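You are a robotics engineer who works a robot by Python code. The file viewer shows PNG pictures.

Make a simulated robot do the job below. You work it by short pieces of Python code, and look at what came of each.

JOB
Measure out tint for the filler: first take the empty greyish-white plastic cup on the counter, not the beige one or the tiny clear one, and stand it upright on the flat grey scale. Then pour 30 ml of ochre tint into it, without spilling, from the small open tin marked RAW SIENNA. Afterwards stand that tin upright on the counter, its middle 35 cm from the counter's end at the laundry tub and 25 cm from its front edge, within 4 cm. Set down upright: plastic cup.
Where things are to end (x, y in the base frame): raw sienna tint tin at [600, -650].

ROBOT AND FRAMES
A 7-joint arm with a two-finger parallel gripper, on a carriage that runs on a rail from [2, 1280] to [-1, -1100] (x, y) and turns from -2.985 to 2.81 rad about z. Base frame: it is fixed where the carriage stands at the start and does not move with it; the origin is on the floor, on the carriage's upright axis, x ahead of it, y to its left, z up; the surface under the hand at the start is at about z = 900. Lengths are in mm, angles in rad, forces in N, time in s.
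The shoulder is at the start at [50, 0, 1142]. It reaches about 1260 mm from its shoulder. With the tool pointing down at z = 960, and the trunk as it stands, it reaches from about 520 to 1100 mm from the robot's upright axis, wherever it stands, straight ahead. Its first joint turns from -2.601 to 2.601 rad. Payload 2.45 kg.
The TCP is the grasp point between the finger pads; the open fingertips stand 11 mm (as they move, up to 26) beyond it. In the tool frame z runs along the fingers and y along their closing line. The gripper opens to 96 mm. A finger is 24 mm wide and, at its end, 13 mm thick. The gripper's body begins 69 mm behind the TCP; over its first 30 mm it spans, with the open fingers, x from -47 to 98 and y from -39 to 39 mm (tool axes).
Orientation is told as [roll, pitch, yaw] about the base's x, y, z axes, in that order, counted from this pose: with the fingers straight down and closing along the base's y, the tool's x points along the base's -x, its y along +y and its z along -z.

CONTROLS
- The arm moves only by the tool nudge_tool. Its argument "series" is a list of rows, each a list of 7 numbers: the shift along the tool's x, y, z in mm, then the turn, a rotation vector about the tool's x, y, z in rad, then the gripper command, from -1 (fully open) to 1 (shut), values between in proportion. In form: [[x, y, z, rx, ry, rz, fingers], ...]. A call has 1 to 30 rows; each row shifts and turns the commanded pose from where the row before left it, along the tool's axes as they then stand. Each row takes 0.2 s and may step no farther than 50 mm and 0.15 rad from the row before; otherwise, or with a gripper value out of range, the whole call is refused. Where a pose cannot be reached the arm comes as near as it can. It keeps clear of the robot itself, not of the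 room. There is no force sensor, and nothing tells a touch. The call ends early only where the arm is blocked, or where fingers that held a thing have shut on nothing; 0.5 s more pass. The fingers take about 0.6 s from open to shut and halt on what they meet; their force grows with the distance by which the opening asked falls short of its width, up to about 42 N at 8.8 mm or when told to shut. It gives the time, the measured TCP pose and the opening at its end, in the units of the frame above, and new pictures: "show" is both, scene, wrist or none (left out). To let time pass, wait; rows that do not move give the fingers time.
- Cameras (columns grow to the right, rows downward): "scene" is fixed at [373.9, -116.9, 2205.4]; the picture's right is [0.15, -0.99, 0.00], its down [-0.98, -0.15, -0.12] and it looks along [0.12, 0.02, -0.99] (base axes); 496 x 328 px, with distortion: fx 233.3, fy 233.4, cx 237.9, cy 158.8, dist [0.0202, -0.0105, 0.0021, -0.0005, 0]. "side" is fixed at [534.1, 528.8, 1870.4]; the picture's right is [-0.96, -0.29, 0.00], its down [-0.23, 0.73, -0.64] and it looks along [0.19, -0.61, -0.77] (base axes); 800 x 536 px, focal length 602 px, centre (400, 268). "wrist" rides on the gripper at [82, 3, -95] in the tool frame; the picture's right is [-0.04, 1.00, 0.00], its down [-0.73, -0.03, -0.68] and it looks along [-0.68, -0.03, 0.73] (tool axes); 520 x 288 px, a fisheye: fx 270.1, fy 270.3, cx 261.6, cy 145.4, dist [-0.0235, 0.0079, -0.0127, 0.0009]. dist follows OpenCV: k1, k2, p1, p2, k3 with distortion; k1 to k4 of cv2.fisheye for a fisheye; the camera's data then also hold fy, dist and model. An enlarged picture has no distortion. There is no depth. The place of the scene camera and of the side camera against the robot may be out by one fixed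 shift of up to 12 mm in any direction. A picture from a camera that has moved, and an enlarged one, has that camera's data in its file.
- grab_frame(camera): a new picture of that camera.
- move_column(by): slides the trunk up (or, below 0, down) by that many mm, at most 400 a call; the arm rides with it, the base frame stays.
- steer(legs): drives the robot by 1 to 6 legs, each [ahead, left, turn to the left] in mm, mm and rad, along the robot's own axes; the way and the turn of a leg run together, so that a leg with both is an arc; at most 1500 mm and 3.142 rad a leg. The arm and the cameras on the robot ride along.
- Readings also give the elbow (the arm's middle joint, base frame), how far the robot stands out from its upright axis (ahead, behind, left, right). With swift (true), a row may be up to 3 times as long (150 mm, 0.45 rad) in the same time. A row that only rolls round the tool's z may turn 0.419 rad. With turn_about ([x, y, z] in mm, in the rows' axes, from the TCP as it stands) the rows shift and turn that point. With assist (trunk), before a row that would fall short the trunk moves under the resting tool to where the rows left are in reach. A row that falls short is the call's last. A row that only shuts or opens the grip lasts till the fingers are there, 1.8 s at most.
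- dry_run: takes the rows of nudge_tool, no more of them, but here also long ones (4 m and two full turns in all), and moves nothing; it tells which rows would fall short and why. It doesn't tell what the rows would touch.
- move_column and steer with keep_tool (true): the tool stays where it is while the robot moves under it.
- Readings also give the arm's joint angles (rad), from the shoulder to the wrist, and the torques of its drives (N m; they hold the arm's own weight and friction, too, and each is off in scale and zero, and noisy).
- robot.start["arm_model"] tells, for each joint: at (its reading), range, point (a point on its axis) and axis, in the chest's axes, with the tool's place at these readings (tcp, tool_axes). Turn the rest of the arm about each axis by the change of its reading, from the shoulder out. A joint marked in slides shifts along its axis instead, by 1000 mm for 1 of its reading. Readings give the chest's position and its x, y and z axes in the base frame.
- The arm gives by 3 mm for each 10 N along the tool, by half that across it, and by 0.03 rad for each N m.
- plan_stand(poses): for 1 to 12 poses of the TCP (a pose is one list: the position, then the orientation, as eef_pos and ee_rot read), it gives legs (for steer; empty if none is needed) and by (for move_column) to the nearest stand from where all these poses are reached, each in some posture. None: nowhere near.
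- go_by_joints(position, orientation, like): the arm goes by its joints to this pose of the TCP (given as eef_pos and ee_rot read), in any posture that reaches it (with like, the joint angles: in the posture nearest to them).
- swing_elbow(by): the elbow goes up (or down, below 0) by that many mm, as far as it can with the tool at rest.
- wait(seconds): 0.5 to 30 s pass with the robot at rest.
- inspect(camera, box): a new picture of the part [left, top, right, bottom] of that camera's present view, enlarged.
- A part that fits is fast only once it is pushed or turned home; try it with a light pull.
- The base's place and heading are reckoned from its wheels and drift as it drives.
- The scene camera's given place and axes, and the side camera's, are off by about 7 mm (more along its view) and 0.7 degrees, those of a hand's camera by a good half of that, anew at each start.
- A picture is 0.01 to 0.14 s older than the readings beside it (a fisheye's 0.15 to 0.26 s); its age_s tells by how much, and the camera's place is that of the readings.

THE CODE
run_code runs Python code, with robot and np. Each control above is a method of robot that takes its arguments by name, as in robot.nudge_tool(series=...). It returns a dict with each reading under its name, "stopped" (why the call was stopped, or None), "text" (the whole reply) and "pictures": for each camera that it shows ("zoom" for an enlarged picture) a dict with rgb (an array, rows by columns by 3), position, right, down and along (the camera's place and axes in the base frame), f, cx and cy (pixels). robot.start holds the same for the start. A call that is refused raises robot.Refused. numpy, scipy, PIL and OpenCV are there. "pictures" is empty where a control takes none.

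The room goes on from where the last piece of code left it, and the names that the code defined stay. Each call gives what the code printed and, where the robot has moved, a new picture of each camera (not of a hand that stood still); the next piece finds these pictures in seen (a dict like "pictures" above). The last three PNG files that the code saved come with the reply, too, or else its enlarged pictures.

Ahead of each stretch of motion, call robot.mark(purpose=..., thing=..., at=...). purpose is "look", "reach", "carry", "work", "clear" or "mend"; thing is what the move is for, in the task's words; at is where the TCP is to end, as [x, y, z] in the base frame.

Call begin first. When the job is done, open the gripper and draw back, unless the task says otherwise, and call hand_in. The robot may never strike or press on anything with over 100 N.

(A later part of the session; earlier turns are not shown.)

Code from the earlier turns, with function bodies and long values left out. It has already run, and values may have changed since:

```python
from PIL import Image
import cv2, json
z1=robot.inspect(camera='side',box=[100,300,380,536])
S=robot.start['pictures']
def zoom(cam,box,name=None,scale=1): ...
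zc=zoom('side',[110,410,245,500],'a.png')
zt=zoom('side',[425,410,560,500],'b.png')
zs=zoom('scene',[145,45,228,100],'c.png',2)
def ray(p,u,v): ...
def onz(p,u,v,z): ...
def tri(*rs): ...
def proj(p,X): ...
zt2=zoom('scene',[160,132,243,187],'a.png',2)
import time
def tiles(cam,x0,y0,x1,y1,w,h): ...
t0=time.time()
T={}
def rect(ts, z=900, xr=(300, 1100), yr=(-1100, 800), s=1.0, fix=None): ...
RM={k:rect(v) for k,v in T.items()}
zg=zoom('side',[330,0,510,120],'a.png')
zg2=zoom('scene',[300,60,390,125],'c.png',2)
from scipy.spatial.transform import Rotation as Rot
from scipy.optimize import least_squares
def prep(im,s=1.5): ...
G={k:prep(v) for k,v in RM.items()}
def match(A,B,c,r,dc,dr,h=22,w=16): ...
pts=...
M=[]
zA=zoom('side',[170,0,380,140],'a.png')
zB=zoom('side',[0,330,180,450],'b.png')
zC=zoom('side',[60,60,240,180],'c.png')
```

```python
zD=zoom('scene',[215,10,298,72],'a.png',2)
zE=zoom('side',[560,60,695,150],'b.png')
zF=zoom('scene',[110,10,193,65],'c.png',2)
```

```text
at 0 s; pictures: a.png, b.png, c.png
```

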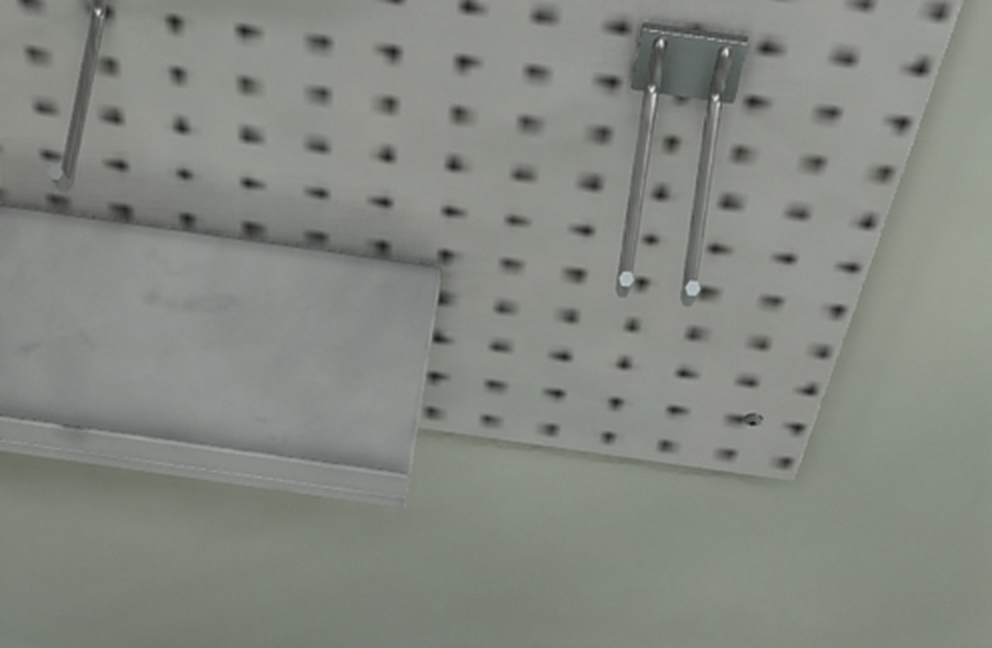

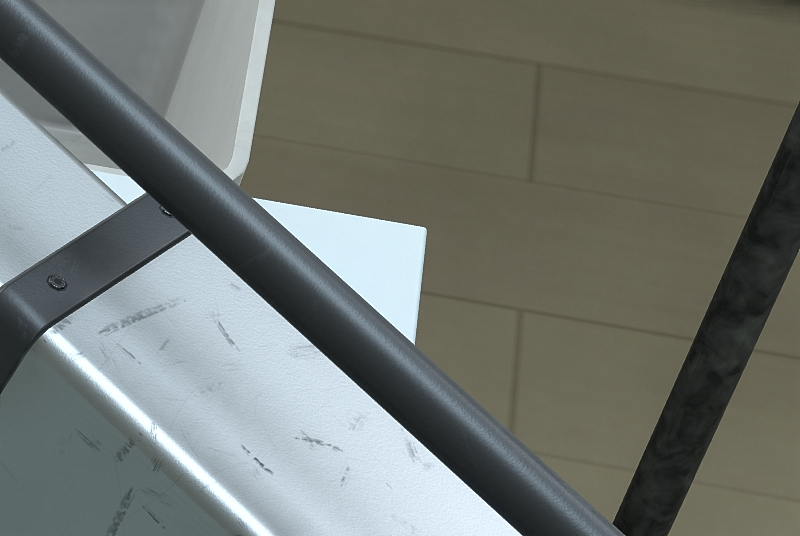

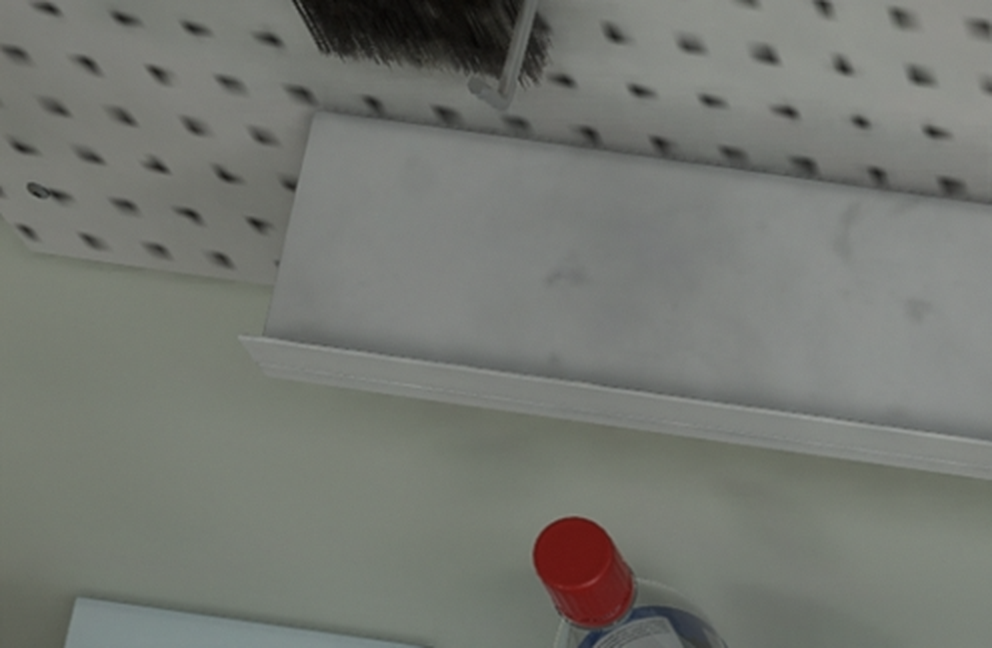

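```python
def rr(cam,c,r):
    o=S[cam]['position']; d=np.array([1100-r,800-c,900.])-o; return (cam,d/np.linalg.norm(d))
def zr(cam,p,u,v): return (cam,ray(p,u,v)[1])
TP=[] # name, obs, constraint
for c,r,fl,a,b in M:
    ob=[rr('side',c,r)]
    if a is not None and a[2]>0.75: ob.append(rr('scene',a[0],a[1]))
    if b is not None and b[2]>0.75: ob.append(rr('wrist',b[0],b[1]))
    if (c,r)==(665,315): ob=ob[:2]
    if len(ob)>1: TP.append((f'{c},{r}',ob,{'z':1} if fl else {}))
TP.append(('front corner',[zr('side',zE,427,228),rr('scene',1807,779)],{'z':1,'xf':1,'ye':1}))
TP.append(('back corner',[zr('side',zg,269,253),rr('scene',1798,95),rr('wrist',1803,62)],{'z':1,'xb':1,'ye':1}))
TP.append(('front left',[rr('scene',86,785)],{'z':1,'xf':1,'yl':1}))
TP.append(('back left',[rr('scene',91,100)],{'z':1,'xb':1,'yl':1}))
TP.append(('front s',[rr('side',660,757)],{'z':1,'xf':1}))
TP.append(('back s',[rr('side',620,57)],{'z':1,'xb':1}))
TP.append(('back w',[rr('wrist',560,53)],{'z':1,'xb':1}))
TP.append(('hook1',[zr('side',zA,372,76),zr('scene',zD,626/2,279/2)],{}))
TP.append(('hook2',[zr('side',zA,400,45),zr('scene',zD,693/2,288/2)],{}))
TP.append(('hook3',[zr('side',zC,556,189),zr('scene',zD,56/2,173/2)],{}))
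TP.append(('screw',[zr('side',zA,326,417),zr('scene',zD,752/2,420/2)],{}))
TP.append(('shelf back',[zr('side',zC,645,285),zr('scene',zD,440/2,268/2)],{}))
TP.append(('shelf front left top',[zr('side',zB,152,496),zr('scene',zF,240/2,335/2)],{}))
TP.append(('cuprim',[zr('side',zc,343,257),zr('scene',zs,498/2,340/2)],{}))
TP.append(('glassrim',[zr('side',zc,676,213),zr('scene',zs,506/2,495/2)],{}))
TP.append(('tinrim',[zr('side',zt,389,240),zr('scene',zt2,457/2,332/2)],{}))
TP.append(('bottlecap',[zr('side',z1['pictures']['zoom'],82,386),zr('scene',zF,574/2,556/2)],{}))
cams=['scene','side','wrist']
def unpack(x):
    C={k:(Rot.from_rotvec(x[6*i:6*i+3]).as_matrix(),x[6*i+3:6*i+6]) for i,k in enumerate(cams)}
    return C,dict(zip(['z','xf','xb','ye','yl'],x[18:23])),x[23:].reshape(-1,3)
def res(x):
    C,g,P=unpack(x); r=[]
    for i,k in enumerate(cams):
        r+=list(x[6*i:6*i+3]/(0.005 if k=='wrist' else 0.01)); r+=list(x[6*i+3:6*i+6]/(3 if k=='wrist' else 9))
    r+=[(g['z']-900)/3,(g['xf']-350)/3,(g['ye']+1000)/3]
    for (n,ob,cn),X in zip(TP,P):
        for k,d in ob:
            v=X-S[k]['position']-C[k][1]; v=v/np.linalg.norm(v)
            r+=list(np.cross(v,C[k][0]@d)/(0.0012 if k=='wrist' else 0.0005))
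        for k in cn: r.append((X[{'z':2,'x':0,'y':1}[k[0]]]-g[k])/(0.5 if k=='z' else 1.0))
    return np.array(r)
P0=[]
for n,ob,cn in TP:
    if len(ob)>1: P0.append(tri(*[(S[k]['position'],d) for k,d in ob])[0])
    else:
        k,d=ob[0];o=S[k]['position'];P0.append(o+d*(900-o[2])/d[2])
x0=np.r_[np.zeros(18),900,350,1050,-1000,720,np.ravel(P0)]
sol=least_squares(res,x0,loss='soft_l1',x_scale='jac')
C,g,P=unpack(sol.x); print(sol.cost,g); print(sol.x[:18].reshape(3,6))
for (n,ob,cn),X in zip(TP,P):
    print(n,X.round(1),[round(float(np.linalg.norm(np.cross(X-S[k]['position']-C[k][1],C[k][0]@d))),1) for k,d in ob])
```

```text
17.146681835848806 {'z': np.float64(903.392509523818), 'xf': np.float64(346.6779028198478), 'xb': np.float64(1037.5940697918104), 'ye': np.float64(-999.680400133786), 'yl': np.float64(722.6755147475158)}
[[-0.    -0.015 -0.003 10.285  8.57   5.489]
 [-0.002  0.001  0.001  1.365  0.865 -7.412]
 [-0.006  0.001  0.003  1.476 -1.186 -3.031]]
720,355 [743.7  84.2 903.4] [0.0, 0.1]
874,400 [699.4 -68.5 903.4] [0.1, 0.1]
874,620 [481.6 -69.  903.4] [0.1, 0.1]
720,648 [453.7  83.5 903.3] [0.1, 0.1]
630,635 [466.5 172.7 903.4] [0.1, 0.1]
812,705 [397.4  -7.7 903.4] [0.1, 0.1]
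848,695 [407.3 -43.2 903.4] [0.1, 0.1]
797,630 [471.6   7.5 903.4] [0.1, 0.1]
1100,300 [ 798.4 -292.4  903.3] [0.4, 0.5]
1553,430 [ 670.5 -741.5  903.5] [0.4, 0.4, 0.4]
825,315 [783.4 -19.6 903.5] [0.1, 0.3, 0.4]
665,315 [782.6 139.2 903.5] [0.6, 1.1]
755,72 [1014.    59.5  922.4] [0.1, 0.2, 0.2]
754,252 [839.6  60.  922.1] [0.1, 0.2, 0.1]
812,253 [838.3   4.5 923.5] [0.1, 0.1]
1542,232 [ 863.5 -716.1  914.3] [0.4, 0.4, 0.2]
1542,395 [ 703.2 -717.4  913.2] [0.7, 1.8, 0.3]
1104,246 [ 849.6 -289.6  909.9] [0.7, 2.1, 0.4]
front corner [ 346.9 -999.6  903.3] [1.0, 0.6]
back corner [1037.4 -999.7  903.4] [0.6, 0.1, 0.4]
front left [346.8 722.9 903.4] [0.1]
back left [1037.5  722.5  903.4] [0.2]
front s [346.  142.9 903.4] [0.2]
back s [1038.   183.8  903.4] [0.1]
back w [1037.6  218.5  903.4] [0.0]
hook1 [ 922.2 -137.2 1467.4] [0.1, 0.1]
hook2 [ 922.1 -159.4 1467.6] [0.0, 0.0]
hook3 [ 932.4   54.9 1466.4] [0.2, 0.3]
screw [1014.1 -205.4 1263.3] [0.2, 0.3]
shelf back [1014.5  -70.1 1330.4] [0.2, 0.2]
shelf front left top [ 919.2  409.  1343.1] [0.0, 0.0]
cuprim [991.5 274.4 959.1] [0.2, 0.4]
glassrim [901.  247.5 989.8] [0.3, 0.7]
tinrim [512.9 123.7 965.4] [0.2, 0.4]
bottlecap [ 965.3  369.9 1144.4] [0.1, 0.1]
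at 0 s; pictures: none, as the robot has not moved
```

```python
def grid(p,name,scale=2,step=50,pts=None,col=(255,0,0)):
    im=cv2.resize(p['rgb'],None,fx=scale,fy=scale,interpolation=cv2.INTER_CUBIC)
    if pts is not None:
        for u,v in pts:
            if abs(u)<1e4 and abs(v)<1e4: cv2.circle(im,(int(round(u*scale)),int(round(v*scale))),1,col,-1)
    Image.fromarray(im).save(name)
wL=zoom('wrist',[70,95,230,288],'a.png',1.5)
wR=zoom('wrist',[300,90,460,288],'b.png',1.5)
zg3=zoom('side',[350,35,470,115],'c.png')
for p in (wL,wR): print({a:b for a,b in p.items() if a!='rgb'}, p['rgb'].shape)
```

```text
{'position': array([ 733.9, -445.4, 1282.4]), 'right': array([ 0.04 ,  0.999, -0.   ]), 'down': array([ 0.733, -0.029,  0.679]), 'along': array([ 0.679, -0.028, -0.734]), 'f': 525.8, 'cx': 558.2, 'cy': 122.5, 'age_s': 0.205} (520, 520, 3)
{'position': array([ 733.9, -445.4, 1282.4]), 'right': array([ 0.04 ,  0.999, -0.   ]), 'down': array([ 0.733, -0.029,  0.679]), 'along': array([ 0.679, -0.028, -0.734]), 'f': 502.4, 'cx': -46.8, 'cy': 131.5, 'age_s': 0.205} (520, 520, 3)
at 0 s; pictures: a.png, b.png, c.png
```

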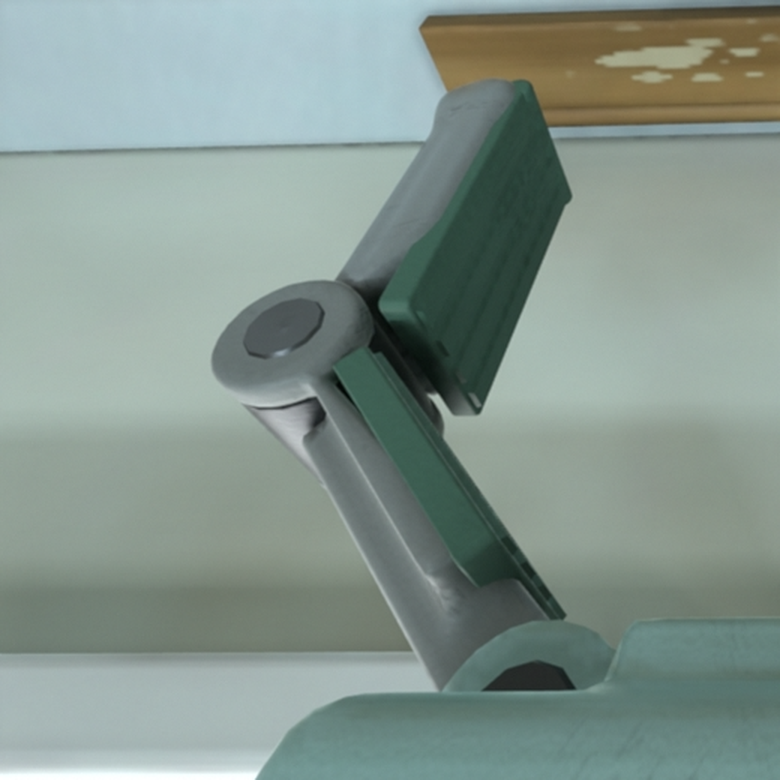

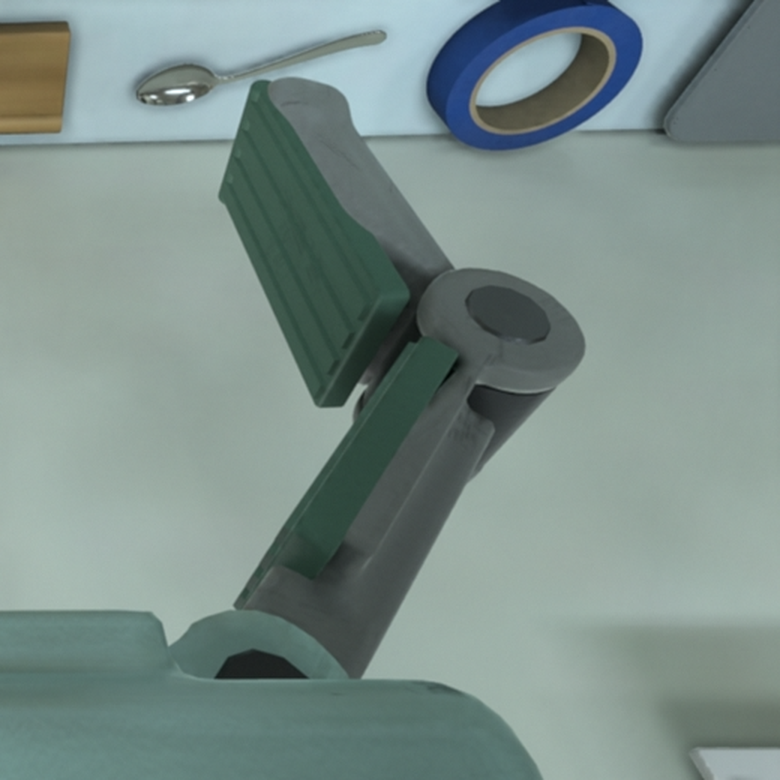

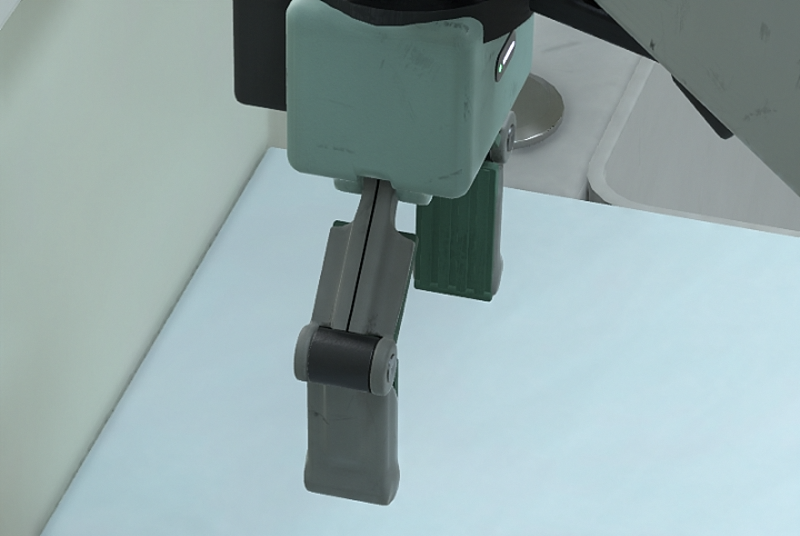

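```python
R0=np.diag([-1.,1,-1])
def toR(e): return Rot.from_euler('xyz',e).as_matrix()@R0
def toE(R): return Rot.from_matrix(R@R0.T).as_euler('xyz')
st=robot.start
P0t=np.array(st['eef_pos']);R0t=toR(st['ee_rot'])
def fx(p,cam):
    q=dict(p); Rc,tc=C[cam]
    q['position']=p['position']+tc
    for k in('right','down','along'): q[k]=Rc@p[k]
    return q
def onplane(r,n,c):
    o,d=r;n=np.array(n,float);return o+d*((c-o@n)/(d@n))
def tool(X): return R0t.T@(X-P0t)
for nm,p,u,v,xx in [('L tip near',wL,530,82,12),('L tip far',wL,573,198,-12),('L base near',wL,410,310,12),('L base far',wL,482,412,-12),('R tip near',wR,251,82,12),('R tip far',wR,219,196,-12),('R base near',wR,379,299,12),('R base far',wR,315,405,-12),('L knuckle',wL,283,328,14.5),('R knuckle',wR,508,314,14.5),('L kn out',wL,211,362,13),('R kn out',wR,586,345,13)]:
    print(nm,tool(onplane(ray(p,u/1.5,v/1.5),[1,0,0],P0t[0]-xx)).round(1),tool(onplane(ray(fx(p,'wrist'),u/1.5,v/1.5),[1,0,0],P0t[0]-xx)).round(1))
q=fx(zg3,'side')
for nm,X in [('far tip+',[12,-48,11]),('far tip-',[-12,-48,11]),('near tip out+',[12,61,11]),('near tip out-',[-12,61,11])]:
    print(nm,proj(q,P0t+R0t@X).round(1),proj(zg3,P0t+R0t@X).round(1))
print('knuckle near', tool(tri(ray(q,391,368),ray(fx(zg2,'scene'),196/2,449/2))[0]),tri(ray(q,391,368),ray(fx(zg2,'scene'),196/2,449/2))[1])
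```

```text
L tip near [ 12.  -47.3   4.9] [ 12.  -47.7   5.6]
L tip far [-12.  -46.7   3.8] [-12.  -47.4   5.1]
L base near [ 12.  -48.2 -39.6] [ 12.  -48.3 -38. ]
L base far [-12.  -48.7 -38.2] [-12.  -49.1 -36.3]
R tip near [12.  51.7  4.4] [12.  49.2  6. ]
R tip far [-12.   51.7   3.7] [-12.   49.5   5.8]
R base near [ 12.   52.6 -39.9] [ 12.   50.4 -37.5]
R base far [-12.   53.  -38.9] [-12.   51.  -36.3]
L knuckle [ 14.5 -59.5 -43.7] [ 14.5 -59.3 -42.2]
R knuckle [ 14.5  63.6 -44.4] [ 14.5  61.2 -41.9]
L kn out [ 13.  -66.6 -46.8] [ 13.  -66.2 -45.3]
R kn out [ 13.   70.7 -47.6] [ 13.   68.2 -45. ]
far tip+ [[488.  314.9]] [[481. 331.]]
far tip- [[411.6 301.4]] [[404.9 317.6]]
near tip out+ [[383.6 523. ]] [[377.1 539.8]]
near tip out- [[303.1 507.9]] [[297.  524.8]]
knuckle near [ 12.497  60.531 -39.961] [0.8473436454100083, 0.847343645409963]
at 0 s; pictures: none, as the robot has not moved
```

```python
def Rr(cam,c,r):
    k,d=rr(cam,c,r); return S[k]['position']+C[k][1],C[k][0]@d
def circ(c,r,n=90):
    a=np.linspace(0,2*np.pi,n,endpoint=False); return np.array(c,float)+r*np.stack([np.cos(a),np.sin(a),0*a],1)
def rad(cam,X,rpx): return rpx*(S[cam]['position'][2]+C[cam][1][2]-X[2])/(S[cam]['position'][2]-900)
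for nm,a,b,ra,rb in [('cup',(517.5,118),(545.5,75.5),28,29),('glass',(532,195),(581,161),37,41),('tin',(672.5,610.5),(709,590),36,37),('yellow',(671,469),(725,446),43,45),('big',(459,428),(578,413),96,107),('putty',(970,420),(1081,402),77,83),('beige',(800.5,595),(838,574),21,21.5),('dark',(932,613),(977,592),36,37),('spray',(1260,556),(1455,553),8,8)]:
    X,e=tri(Rr('scene',*a),Rr('side',*b)); print(nm,X.round(1),round(e[0],1),round(rad('scene',X,ra),1),round(rad('side',X,rb),1))
def sil(p,prof,c):
    return np.vstack([proj(p,circ([c[0],c[1],z],r,120)) for z,r in prof])
q=fx(zc,'side'); 
cupP=[(959.1,27.2),(903.4,20.5)]; glP=[(989.8,36),(903.4,33)]; boP=[(903.4,35),(1000,35),(1060,35)]
def ov(q): return np.vstack([sil(q,cupP,(991.5,274.4)),sil(q,glP,(901,247.5)),sil(q,boP,(965.3,369.9))])
grid(q,'a.png',pts=ov(q)); q=fx(zs,'scene'); grid(q,'b.png',3,pts=ov(q))
q=fx(zt,'side'); grid(q,'c.png',pts=sil(q,[(965.4,34),(965.4,25),(903.6,34)],(512.9,123.7)))
```

```text
cup [989.6 274.1 962.2] 0.3 26.8 26.9
glass [899.6 250.7 993.2] 1.7 34.5 36.7
tin [513.  123.9 968.1] 0.2 34.3 34.1
yellow [643.  120.8 992.3] 0.3 40.1 40.4
big [ 657.3  284.4 1091.8] 0.8 82.3 85.0
putty [ 675.1 -157.2 1042.8] 0.9 68.9 70.2
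beige [527.9   2.3 963.8] 0.2 20.1 19.9
dark [ 510.7 -123.6  968. ] 0.6 34.3 34.1
spray [ 545.1 -401.3 1102.3] 0.9 6.8 6.3
at 0 s; pictures: a.png, b.png, c.png
```

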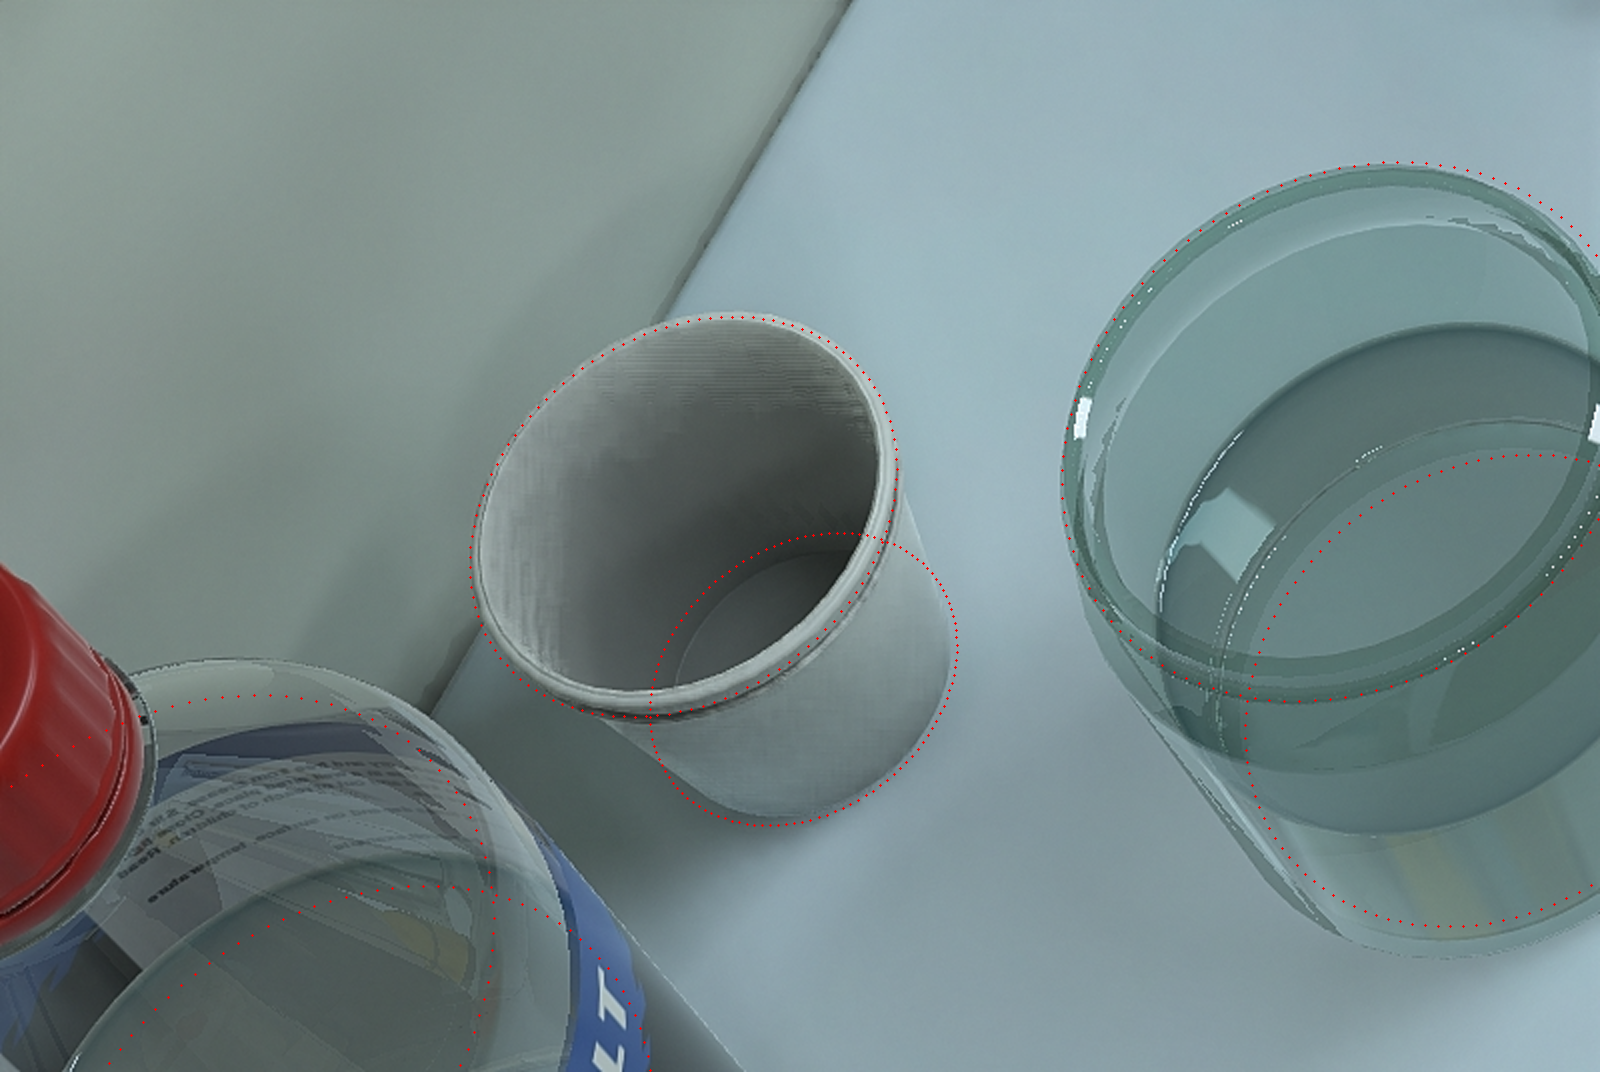

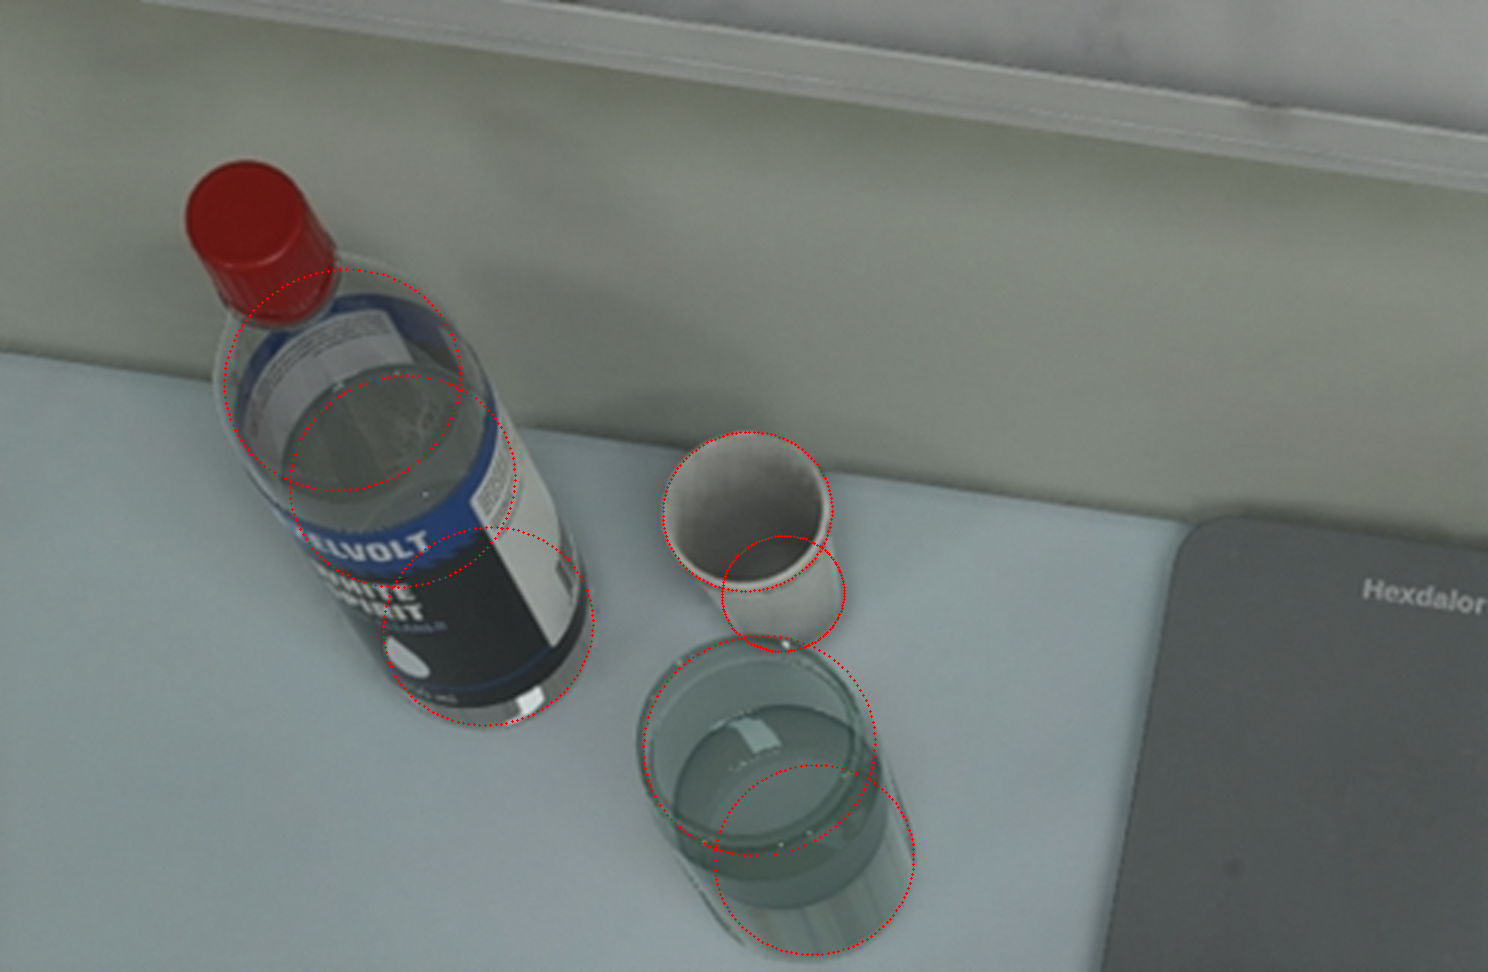

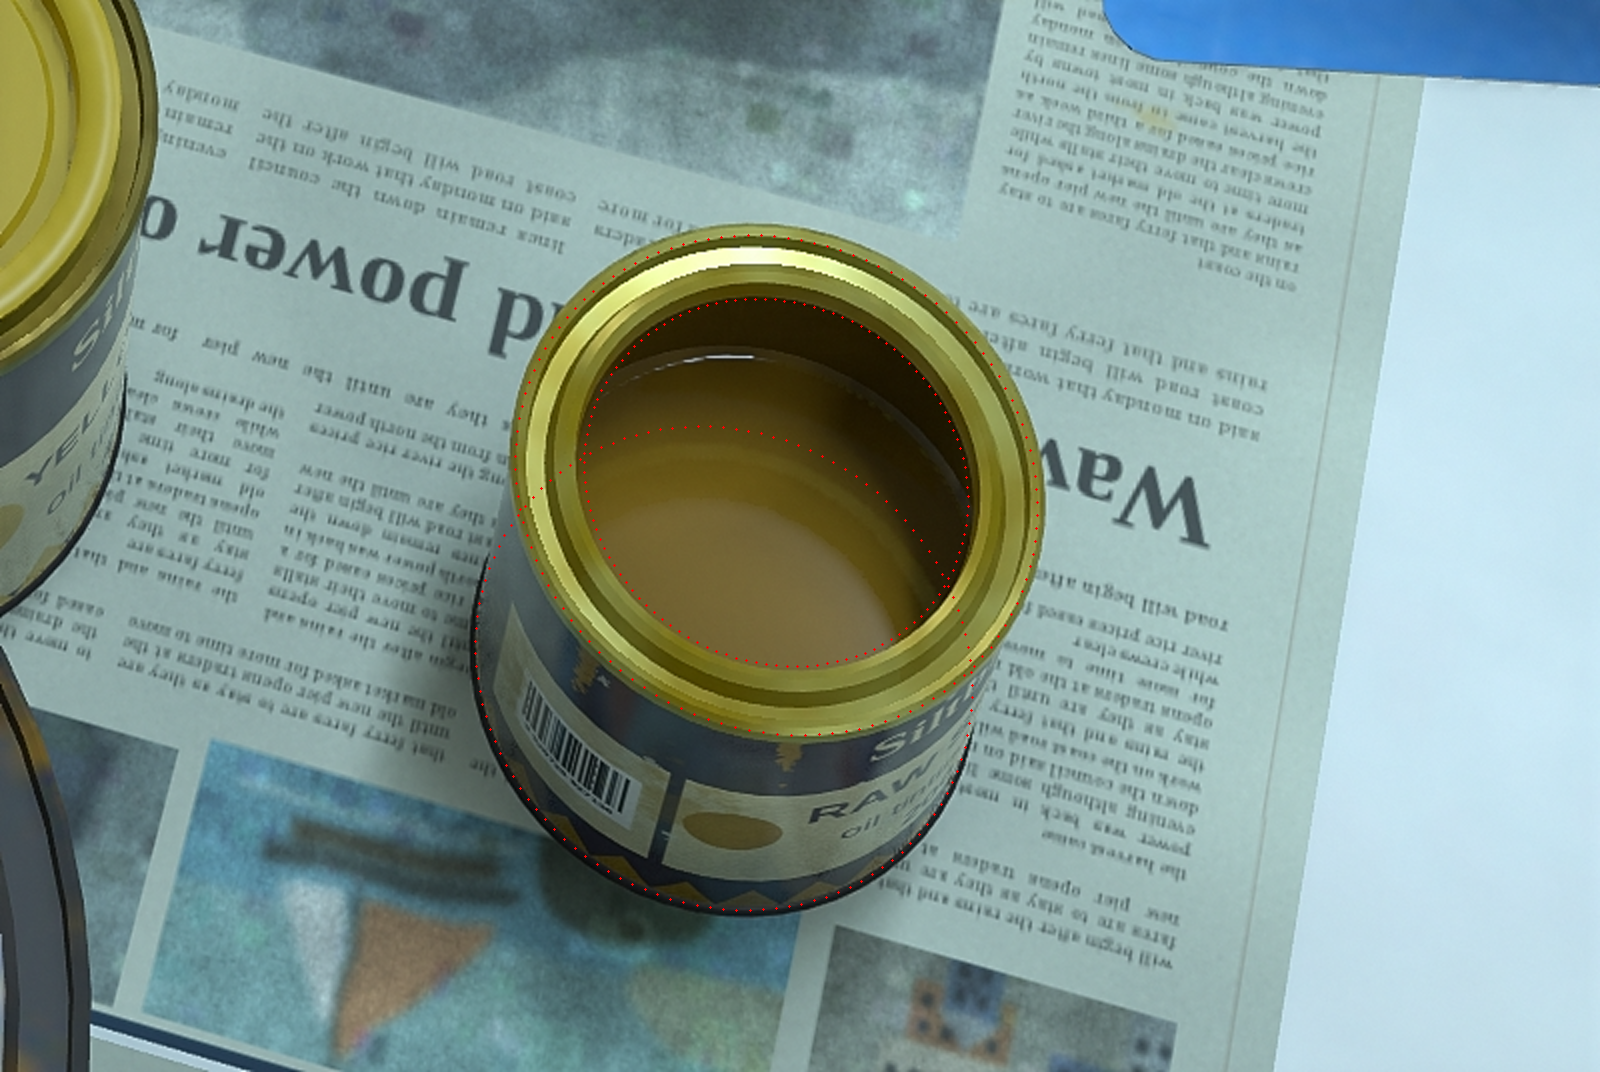

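```python
qs=fx(S['side'],'side'); qz=fx(zg2,'scene'); qg=fx(zg,'side')
W0=P0t+R0t@[0,0,-216.6]; SH=np.array([49.8,0.5,1141.5]); bd=(W0-SH)/np.linalg.norm(W0-SH); bl=np.cross([0,0,1],bd); bl/=np.linalg.norm(bl); bu=np.cross(bd,bl)
def boom(X): return np.array([(X-W0)@bd,(X-W0)@bl,(X-W0)@bu]).round(0)
for nm,u,v,h in [('tip tube L',225,490,30),('tip tube R',385,600,30),('drum L',500,140,20),('drum R',670,245,20),('plug',645,325,0),('collar L',246,435,25),('collar R',436,555,25),('cable',350,520,60)]:
    print(nm,boom(onplane(ray(qz,u/2,v/2),bu,W0@bu+h)))
for nm,u,v,w in [('tip tube low',470,70,27),('mid low',545,148,33),('mid low2',650,248,33),('green low',657,266,42),('green low2',790,388,42)]:
    print(nm,boom(onplane(ray(qs,u,v),bl,W0@bl+w)))
print('cam corner',tool(onz(qz,400/2,625/2,1290)),tool(onz(qz,417/2,585/2,1300)))
for nm,u,v,yy in [('box lowback',245,222,18),('box topback',247,145,18),('body low back',282,266,39),('body low front',402,287,39),('body top back',281,155,39),('ring',275,115,0),('drum',272,30,15)]:
    print(nm,tool(onplane(ray(qg,u,v),[0,1,0],P0t[1]+yy)).round(0))
def boxpts(x,y,z,s=6):
    g=[np.linspace(a,b,max(2,int(abs(b-a)/s)+2)) for a,b in (x,y,z)]
    X,Y,Z=np.meshgrid(*g,indexing='ij'); m=np.zeros(X.shape,bool); m[[0,-1]]=1;m[:,[0,-1]]=1;m[:,:,[0,-1]]=1
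    return np.stack([X[m],Y[m],Z[m]],1)
def ext(gap): return np.sqrt(41.6**2-(gap/2-16)**2)-26.6
def handpts(gap):
    e=ext(gap);h=gap/2;d={}
    f=np.vstack([boxpts((-12,12),(h,h+13),(-35+e,11+e),4),boxpts((-14.5,14.5),(h+4,h+20),(-48+e,-31+e),4)]+[boxpts((-12,12),(y-8,y+8),(z-3,z+3)) for y,z in np.linspace([h+12,-40+e],[28,-67],5)])
    d['finger+']=f; d['finger-']=f*[1,-1,1]
    d['body']=np.vstack([boxpts((-30,30),(-39,39),(-150,-69)),boxpts((-47,-30),(-22,22),(-130,-75))])
    d['cam']=np.vstack([boxpts((65,100),(-26,30),(-122,-72)),boxpts((30,70),(-15,15),(-135,-105))])
    return d
ENV={'glass':(900,249,36.5,903,993),'bottle':(965.3,370.5,37,903,1075),'neck':(965.3,370.5,24,1075,1110),'cap':(965.3,370.5,18,1110,1145),'big':(657,284,88,903,1093),'yellow':(643,121,41,903,993),'putty':(675,-157,71,903,1044),'beige':(528,2,21,903,965),'dark':(511,-124,48,903,978),'spray':(545,-401,34,903,1103),'rusty':(528,228,30,903,950),'beige2':(482,255,25,903,970)}
def sdf(P,o):
    x,y,r,z0,z1=o; a=np.hypot(P[:,0]-x,P[:,1]-y)-r; b=np.maximum(z0-P[:,2],P[:,2]-z1)
    return np.hypot(np.maximum(a,0),np.maximum(b,0))+np.minimum(np.maximum(a,b),0)
BOX={'wall':([1038,-2000,0],[1200,2000,3000]),'peg':([1014,-225,1225],[1100,600,2000]),'shelf':([917,-72,1315],[1100,412,1345]),'sill':([975,-1400,1240],[1100,-400,1300]),'counter':([346,-1000,0],[1100,723,903]),'scale':([815,-24,900],[1034,142,923])}
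def sdb(P,b):
    q=np.maximum(np.array(b[0])-P,P-np.array(b[1])); return np.linalg.norm(np.maximum(q,0),axis=1)+np.minimum(q.max(1),0)
def clear(p,R,gap,extra=None,held=None,n=4):
    parts={k:(p+v@R.T,0) for k,v in handpts(gap).items()}
    W=p+R@[0,0,-216.6]; parts['wrist']=(np.array([W]),58); parts['neck']=(np.array([p+R@[0,0,z] for z in(-140,-160,-180)]),42)
    parts['boom']=(np.linspace(SH,W,60),48)
    if held is not None: parts['held']=(p+held@R.T,0)
    out=[]
    E=dict(ENV); E.update(extra or {})
    for k,(Q,r) in parts.items():
        for e,o in E.items(): out.append((round(float(sdf(Q,o).min()-r),1),k,e))
        for e,o in BOX.items(): out.append((round(float(sdb(Q,o).min()-r),1),k,e))
    return sorted(out)[:n]
def Rcup(th,ph): return Rot.from_euler('z',ph,degrees=True).as_matrix()@Rot.from_euler('y',-th,degrees=True).as_matrix()@R0
for th in (8,12,15):
    for ph in (0,-10,-20):
        print(th,ph,clear(np.array([990.5,274.3,960]),Rcup(th,ph),68,n=5))
```

```text
tip tube L [-130.   34.   30.]
tip tube R [-127.  -35.   30.]
drum L [23. 37. 20.]
drum R [ 28. -33.  20.]
plug [  9. -47.  -0.]
collar L [-109.   40.   25.]
collar R [-103.  -40.   25.]
cable [-118.   -5.   60.]
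tip tube low [-185.   27.  -35.]
mid low [-366.   33.  -38.]
mid low2 [-584.   33.  -36.]
green low [-610.   42.  -43.]
green low2 [-844.   42.  -33.]
cam corner [ 100.488  -11.57  -103.512] [  86.435  -12.962 -113.513]
box lowback [-45.  18. -86.]
box topback [ -44.   18. -120.]
body low back [-22.  39. -82.]
body low front [ 28.  39. -82.]
body top back [ -23.   39. -130.]
ring [ -38.    0. -124.]
drum [ -34.   15. -167.]
8 0 [(5.6, 'finger+', 'bottle'), (11.4, 'body', 'wall'), (15.7, 'wrist', 'peg'), (19.6, 'wrist', 'wall'), (20.2, 'body', 'bottle')]
8 -10 [(5.5, 'finger+', 'bottle'), (8.1, 'body', 'wall'), (14.4, 'body', 'bottle'), (15.3, 'wrist', 'peg'), (18.8, 'neck', 'bottle')]
8 -20 [(6.0, 'body', 'wall'), (7.0, 'body', 'bottle'), (9.3, 'finger+', 'bottle'), (14.4, 'wrist', 'peg'), (15.9, 'neck', 'bottle')]
12 0 [(5.3, 'finger+', 'bottle'), (16.6, 'cam', 'glass'), (17.1, 'body', 'wall'), (20.2, 'body', 'bottle'), (21.2, 'neck', 'bottle')]
12 -10 [(4.3, 'finger+', 'bottle'), (13.8, 'body', 'wall'), (14.4, 'body', 'bottle'), (16.5, 'neck', 'bottle'), (16.6, 'cam', 'glass')]
12 -20 [(5.8, 'body', 'bottle'), (7.4, 'finger+', 'bottle'), (11.4, 'body', 'wall'), (11.9, 'neck', 'bottle'), (12.0, 'wrist', 'cap')]
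15 0 [(5.2, 'finger+', 'bottle'), (10.7, 'cam', 'glass'), (20.0, 'boom', 'big'), (20.2, 'body', 'bottle'), (21.2, 'neck', 'bottle')]
15 -10 [(3.5, 'finger+', 'bottle'), (10.7, 'cam', 'glass'), (14.4, 'body', 'bottle'), (15.2, 'neck', 'bottle'), (18.1, 'body', 'wall')]
15 -20 [(5.8, 'body', 'bottle'), (6.1, 'finger+', 'bottle'), (9.4, 'neck', 'bottle'), (10.2, 'wrist', 'cap'), (14.1, 'cam', 'glass')]
at 0 s; pictures: none, as the robot has not moved
```

```python
from scipy.interpolate import CubicSpline, PchipInterpolator
from scipy.spatial.transform import Slerp
cmd={'p':np.array([815.7,-448.9,1186.5]),'R':R0.copy(),'g':-1.0}
def gcmd(gap): return float(np.clip(1-2*gap/96,-1,1))
def ease(n,a=0.3):
    t=np.linspace(0,1,2001); v=np.minimum(1,np.minimum(t,1-t)/a); v=0.5-0.5*np.cos(np.pi*v)
    s=np.cumsum(v); s=(s-s[0])/(s[-1]-s[0]); return np.interp(np.arange(1,n+1)/n,t,s)
def path(wps,n,a=0.3,start=None):
    s0=start or (cmd['p'],cmd['R'],cmd['g'])
    w=[s0]+[(np.array(p,float),R,g) for p,R,g in wps]
    Pp=np.array([x[0] for x in w]); Rs=Rot.from_matrix([x[1] for x in w])
    d=np.hypot(np.linalg.norm(np.diff(Pp,axis=0),axis=1),250*(Rs[:-1].inv()*Rs[1:]).magnitude())
    u=np.r_[0,np.cumsum(d)]/d.sum(); u[-1]=1; s=np.clip(ease(n,a),0,1)
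    return list(zip(PchipInterpolator(u,Pp)(s),Slerp(u,Rs)(s).as_matrix(),np.interp(s,u,[x[2] for x in w])))
def rows(poses,start=None):
    p,R=start[:2] if start else (cmd['p'],cmd['R']); out=[]
    for q,Q,g in poses:
        out.append([float(x) for x in (*(R.T@(q-p)),*Rot.from_matrix(R.T@Q).as_rotvec(),g)]); p,R=q,Q
    return out
def check(poses,gap=None,**k):
    r=np.array(rows(poses)); print('rows',len(r),'max step',np.linalg.norm(r[:,:3],axis=1).max().round(1),np.linalg.norm(r[:,3:6],axis=1).max().round(3))
    best={}
    for i,(p,R,g) in enumerate(poses):
        for d,a,b in clear(p,R,gap or (1-g)*48,n=8,**k):
            if (a,b) not in best or d<best[a,b][0]: best[a,b]=(d,i)
    print(sorted([(v,k) for k,v in best.items()])[:8])
LOG=[]
def run(poses,show=None):
    global last
    r=robot.nudge_tool(series=rows(poses),**({'show':show} if show else {})); last=r; LOG.append(r)
    cmd['p'],cmd['R'],cmd['g']=poses[-1]
    print('t',r['time'],'stopped',r['stopped'],r['eef_pos'],r['ee_rot'],'gap',r['finger_gap'],'err',(np.array(r['eef_pos'])-cmd['p']).round(1),Rot.from_matrix(toR(r['ee_rot'])@cmd['R'].T).as_rotvec().round(3))
    return r
Rc=Rcup(12,0)
pa=path([((840,-190,1100),Rcup(5,0),-0.75),((895,60,1042),Rcup(10,0),-0.5),((960,235,1028),Rc,gcmd(66))],22)
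check(pa,extra={'cup':(991,274,27,903,962)})
print(robot.dry_run(series=rows(pa))['text'])
```

```text
rows 22 max step 47.4 0.016
[((12.7, 17), ('finger+', 'glass')), ((17.1, 18), ('wrist', 'shelf')), ((27.1, 18), ('boom', 'shelf')), ((35.9, 21), ('finger-', 'glass')), ((41.0, 21), ('wrist', 'peg')), ((43.0, 21), ('finger+', 'cup')), ((45.5, 21), ('finger+', 'bottle')), ((47.6, 21), ('body', 'wall'))]
every row is in reach
at 0 s; pictures: scene, wrist, side
```

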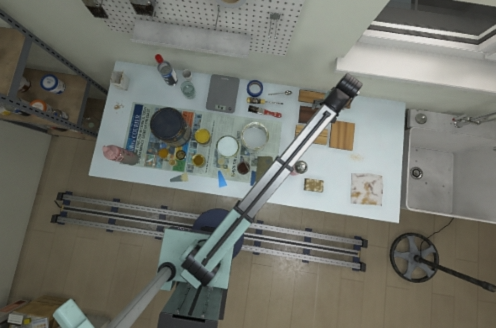

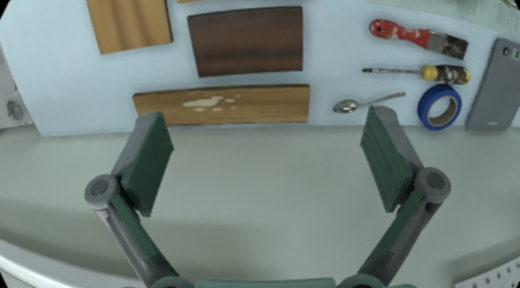

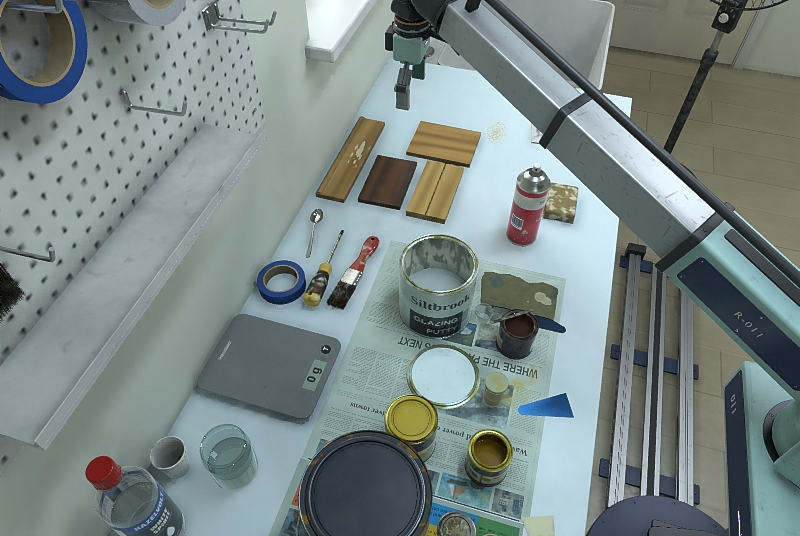

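```python
pa=path([((840,-200,1100),Rcup(5,0),-0.75),((895,30,1042),Rcup(10,0),-0.5),((958,185,1020),Rc,gcmd(66))],21)
check(pa,extra={'cup':(991,274,27,903,962)})
robot.mark(purpose='reach',thing='greyish-white plastic cup',at=[990,274,960])
r1=run(pa); print(r1['text'])
w1=robot.grab_frame(camera='wrist')['pictures']['wrist']
w1a=zoom('wrist',[260,0,500,200],'a.png',2)
w1b=zoom('wrist',[40,0,280,200],'b.png',2)
s1=zoom('side',[110,340,290,460],'c.png',1.5)
```

```text
rows 21 max step 46.3 0.016
[((17.5, 18), ('finger+', 'glass')), ((22.9, 16), ('wrist', 'shelf')), ((32.9, 16), ('boom', 'shelf')), ((43.0, 20), ('finger+', 'cup')), ((43.0, 20), ('wrist', 'peg')), ((49.6, 20), ('body', 'wall')), ((53.0, 20), ('boom', 'peg')), ((55.8, 20), ('neck', 'peg'))]
t 4.6 stopped None [956.7, 183.2, 1021.0] [-0.001, -0.208, 0.0] gap 66.2 err [-1.3 -1.8  1. ] [-0.001  0.001 -0.   ]
time: 4.6
eef_pos: [956.7, 183.2, 1021.0]
ee_rot: [-0.001, -0.208, 0.0]
finger_gap: 66.2
joint angles: [-0.209, 1.674, 0.215, 0.215, -0.045, -1.473, 0.209]
joint torques: [0.34, 27.83, 4.23, 4.37, -0.1, 0.35, 0.04]
elbow: [820.1, 162.4, 1224.8]
joints allow a turn about the tool's z of: [2.793, -3.142]
trunk travel left (down, up): [-647.0, 63.0]
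robot x, y, heading: [1.0, -1.3, 0.003]
stands out: [988.0, 267.0, 1490.0, 1310.0]
chest position: [-0.2, 0.5, 1140.9]
chest axes: [[1.0, 0.0, 0.0], [0.0, 1.0, 0.0], [0.0, 0.0, 1.0]]
at 5 s; pictures: scene, wrist, side, a.png, b.png, c.png
```

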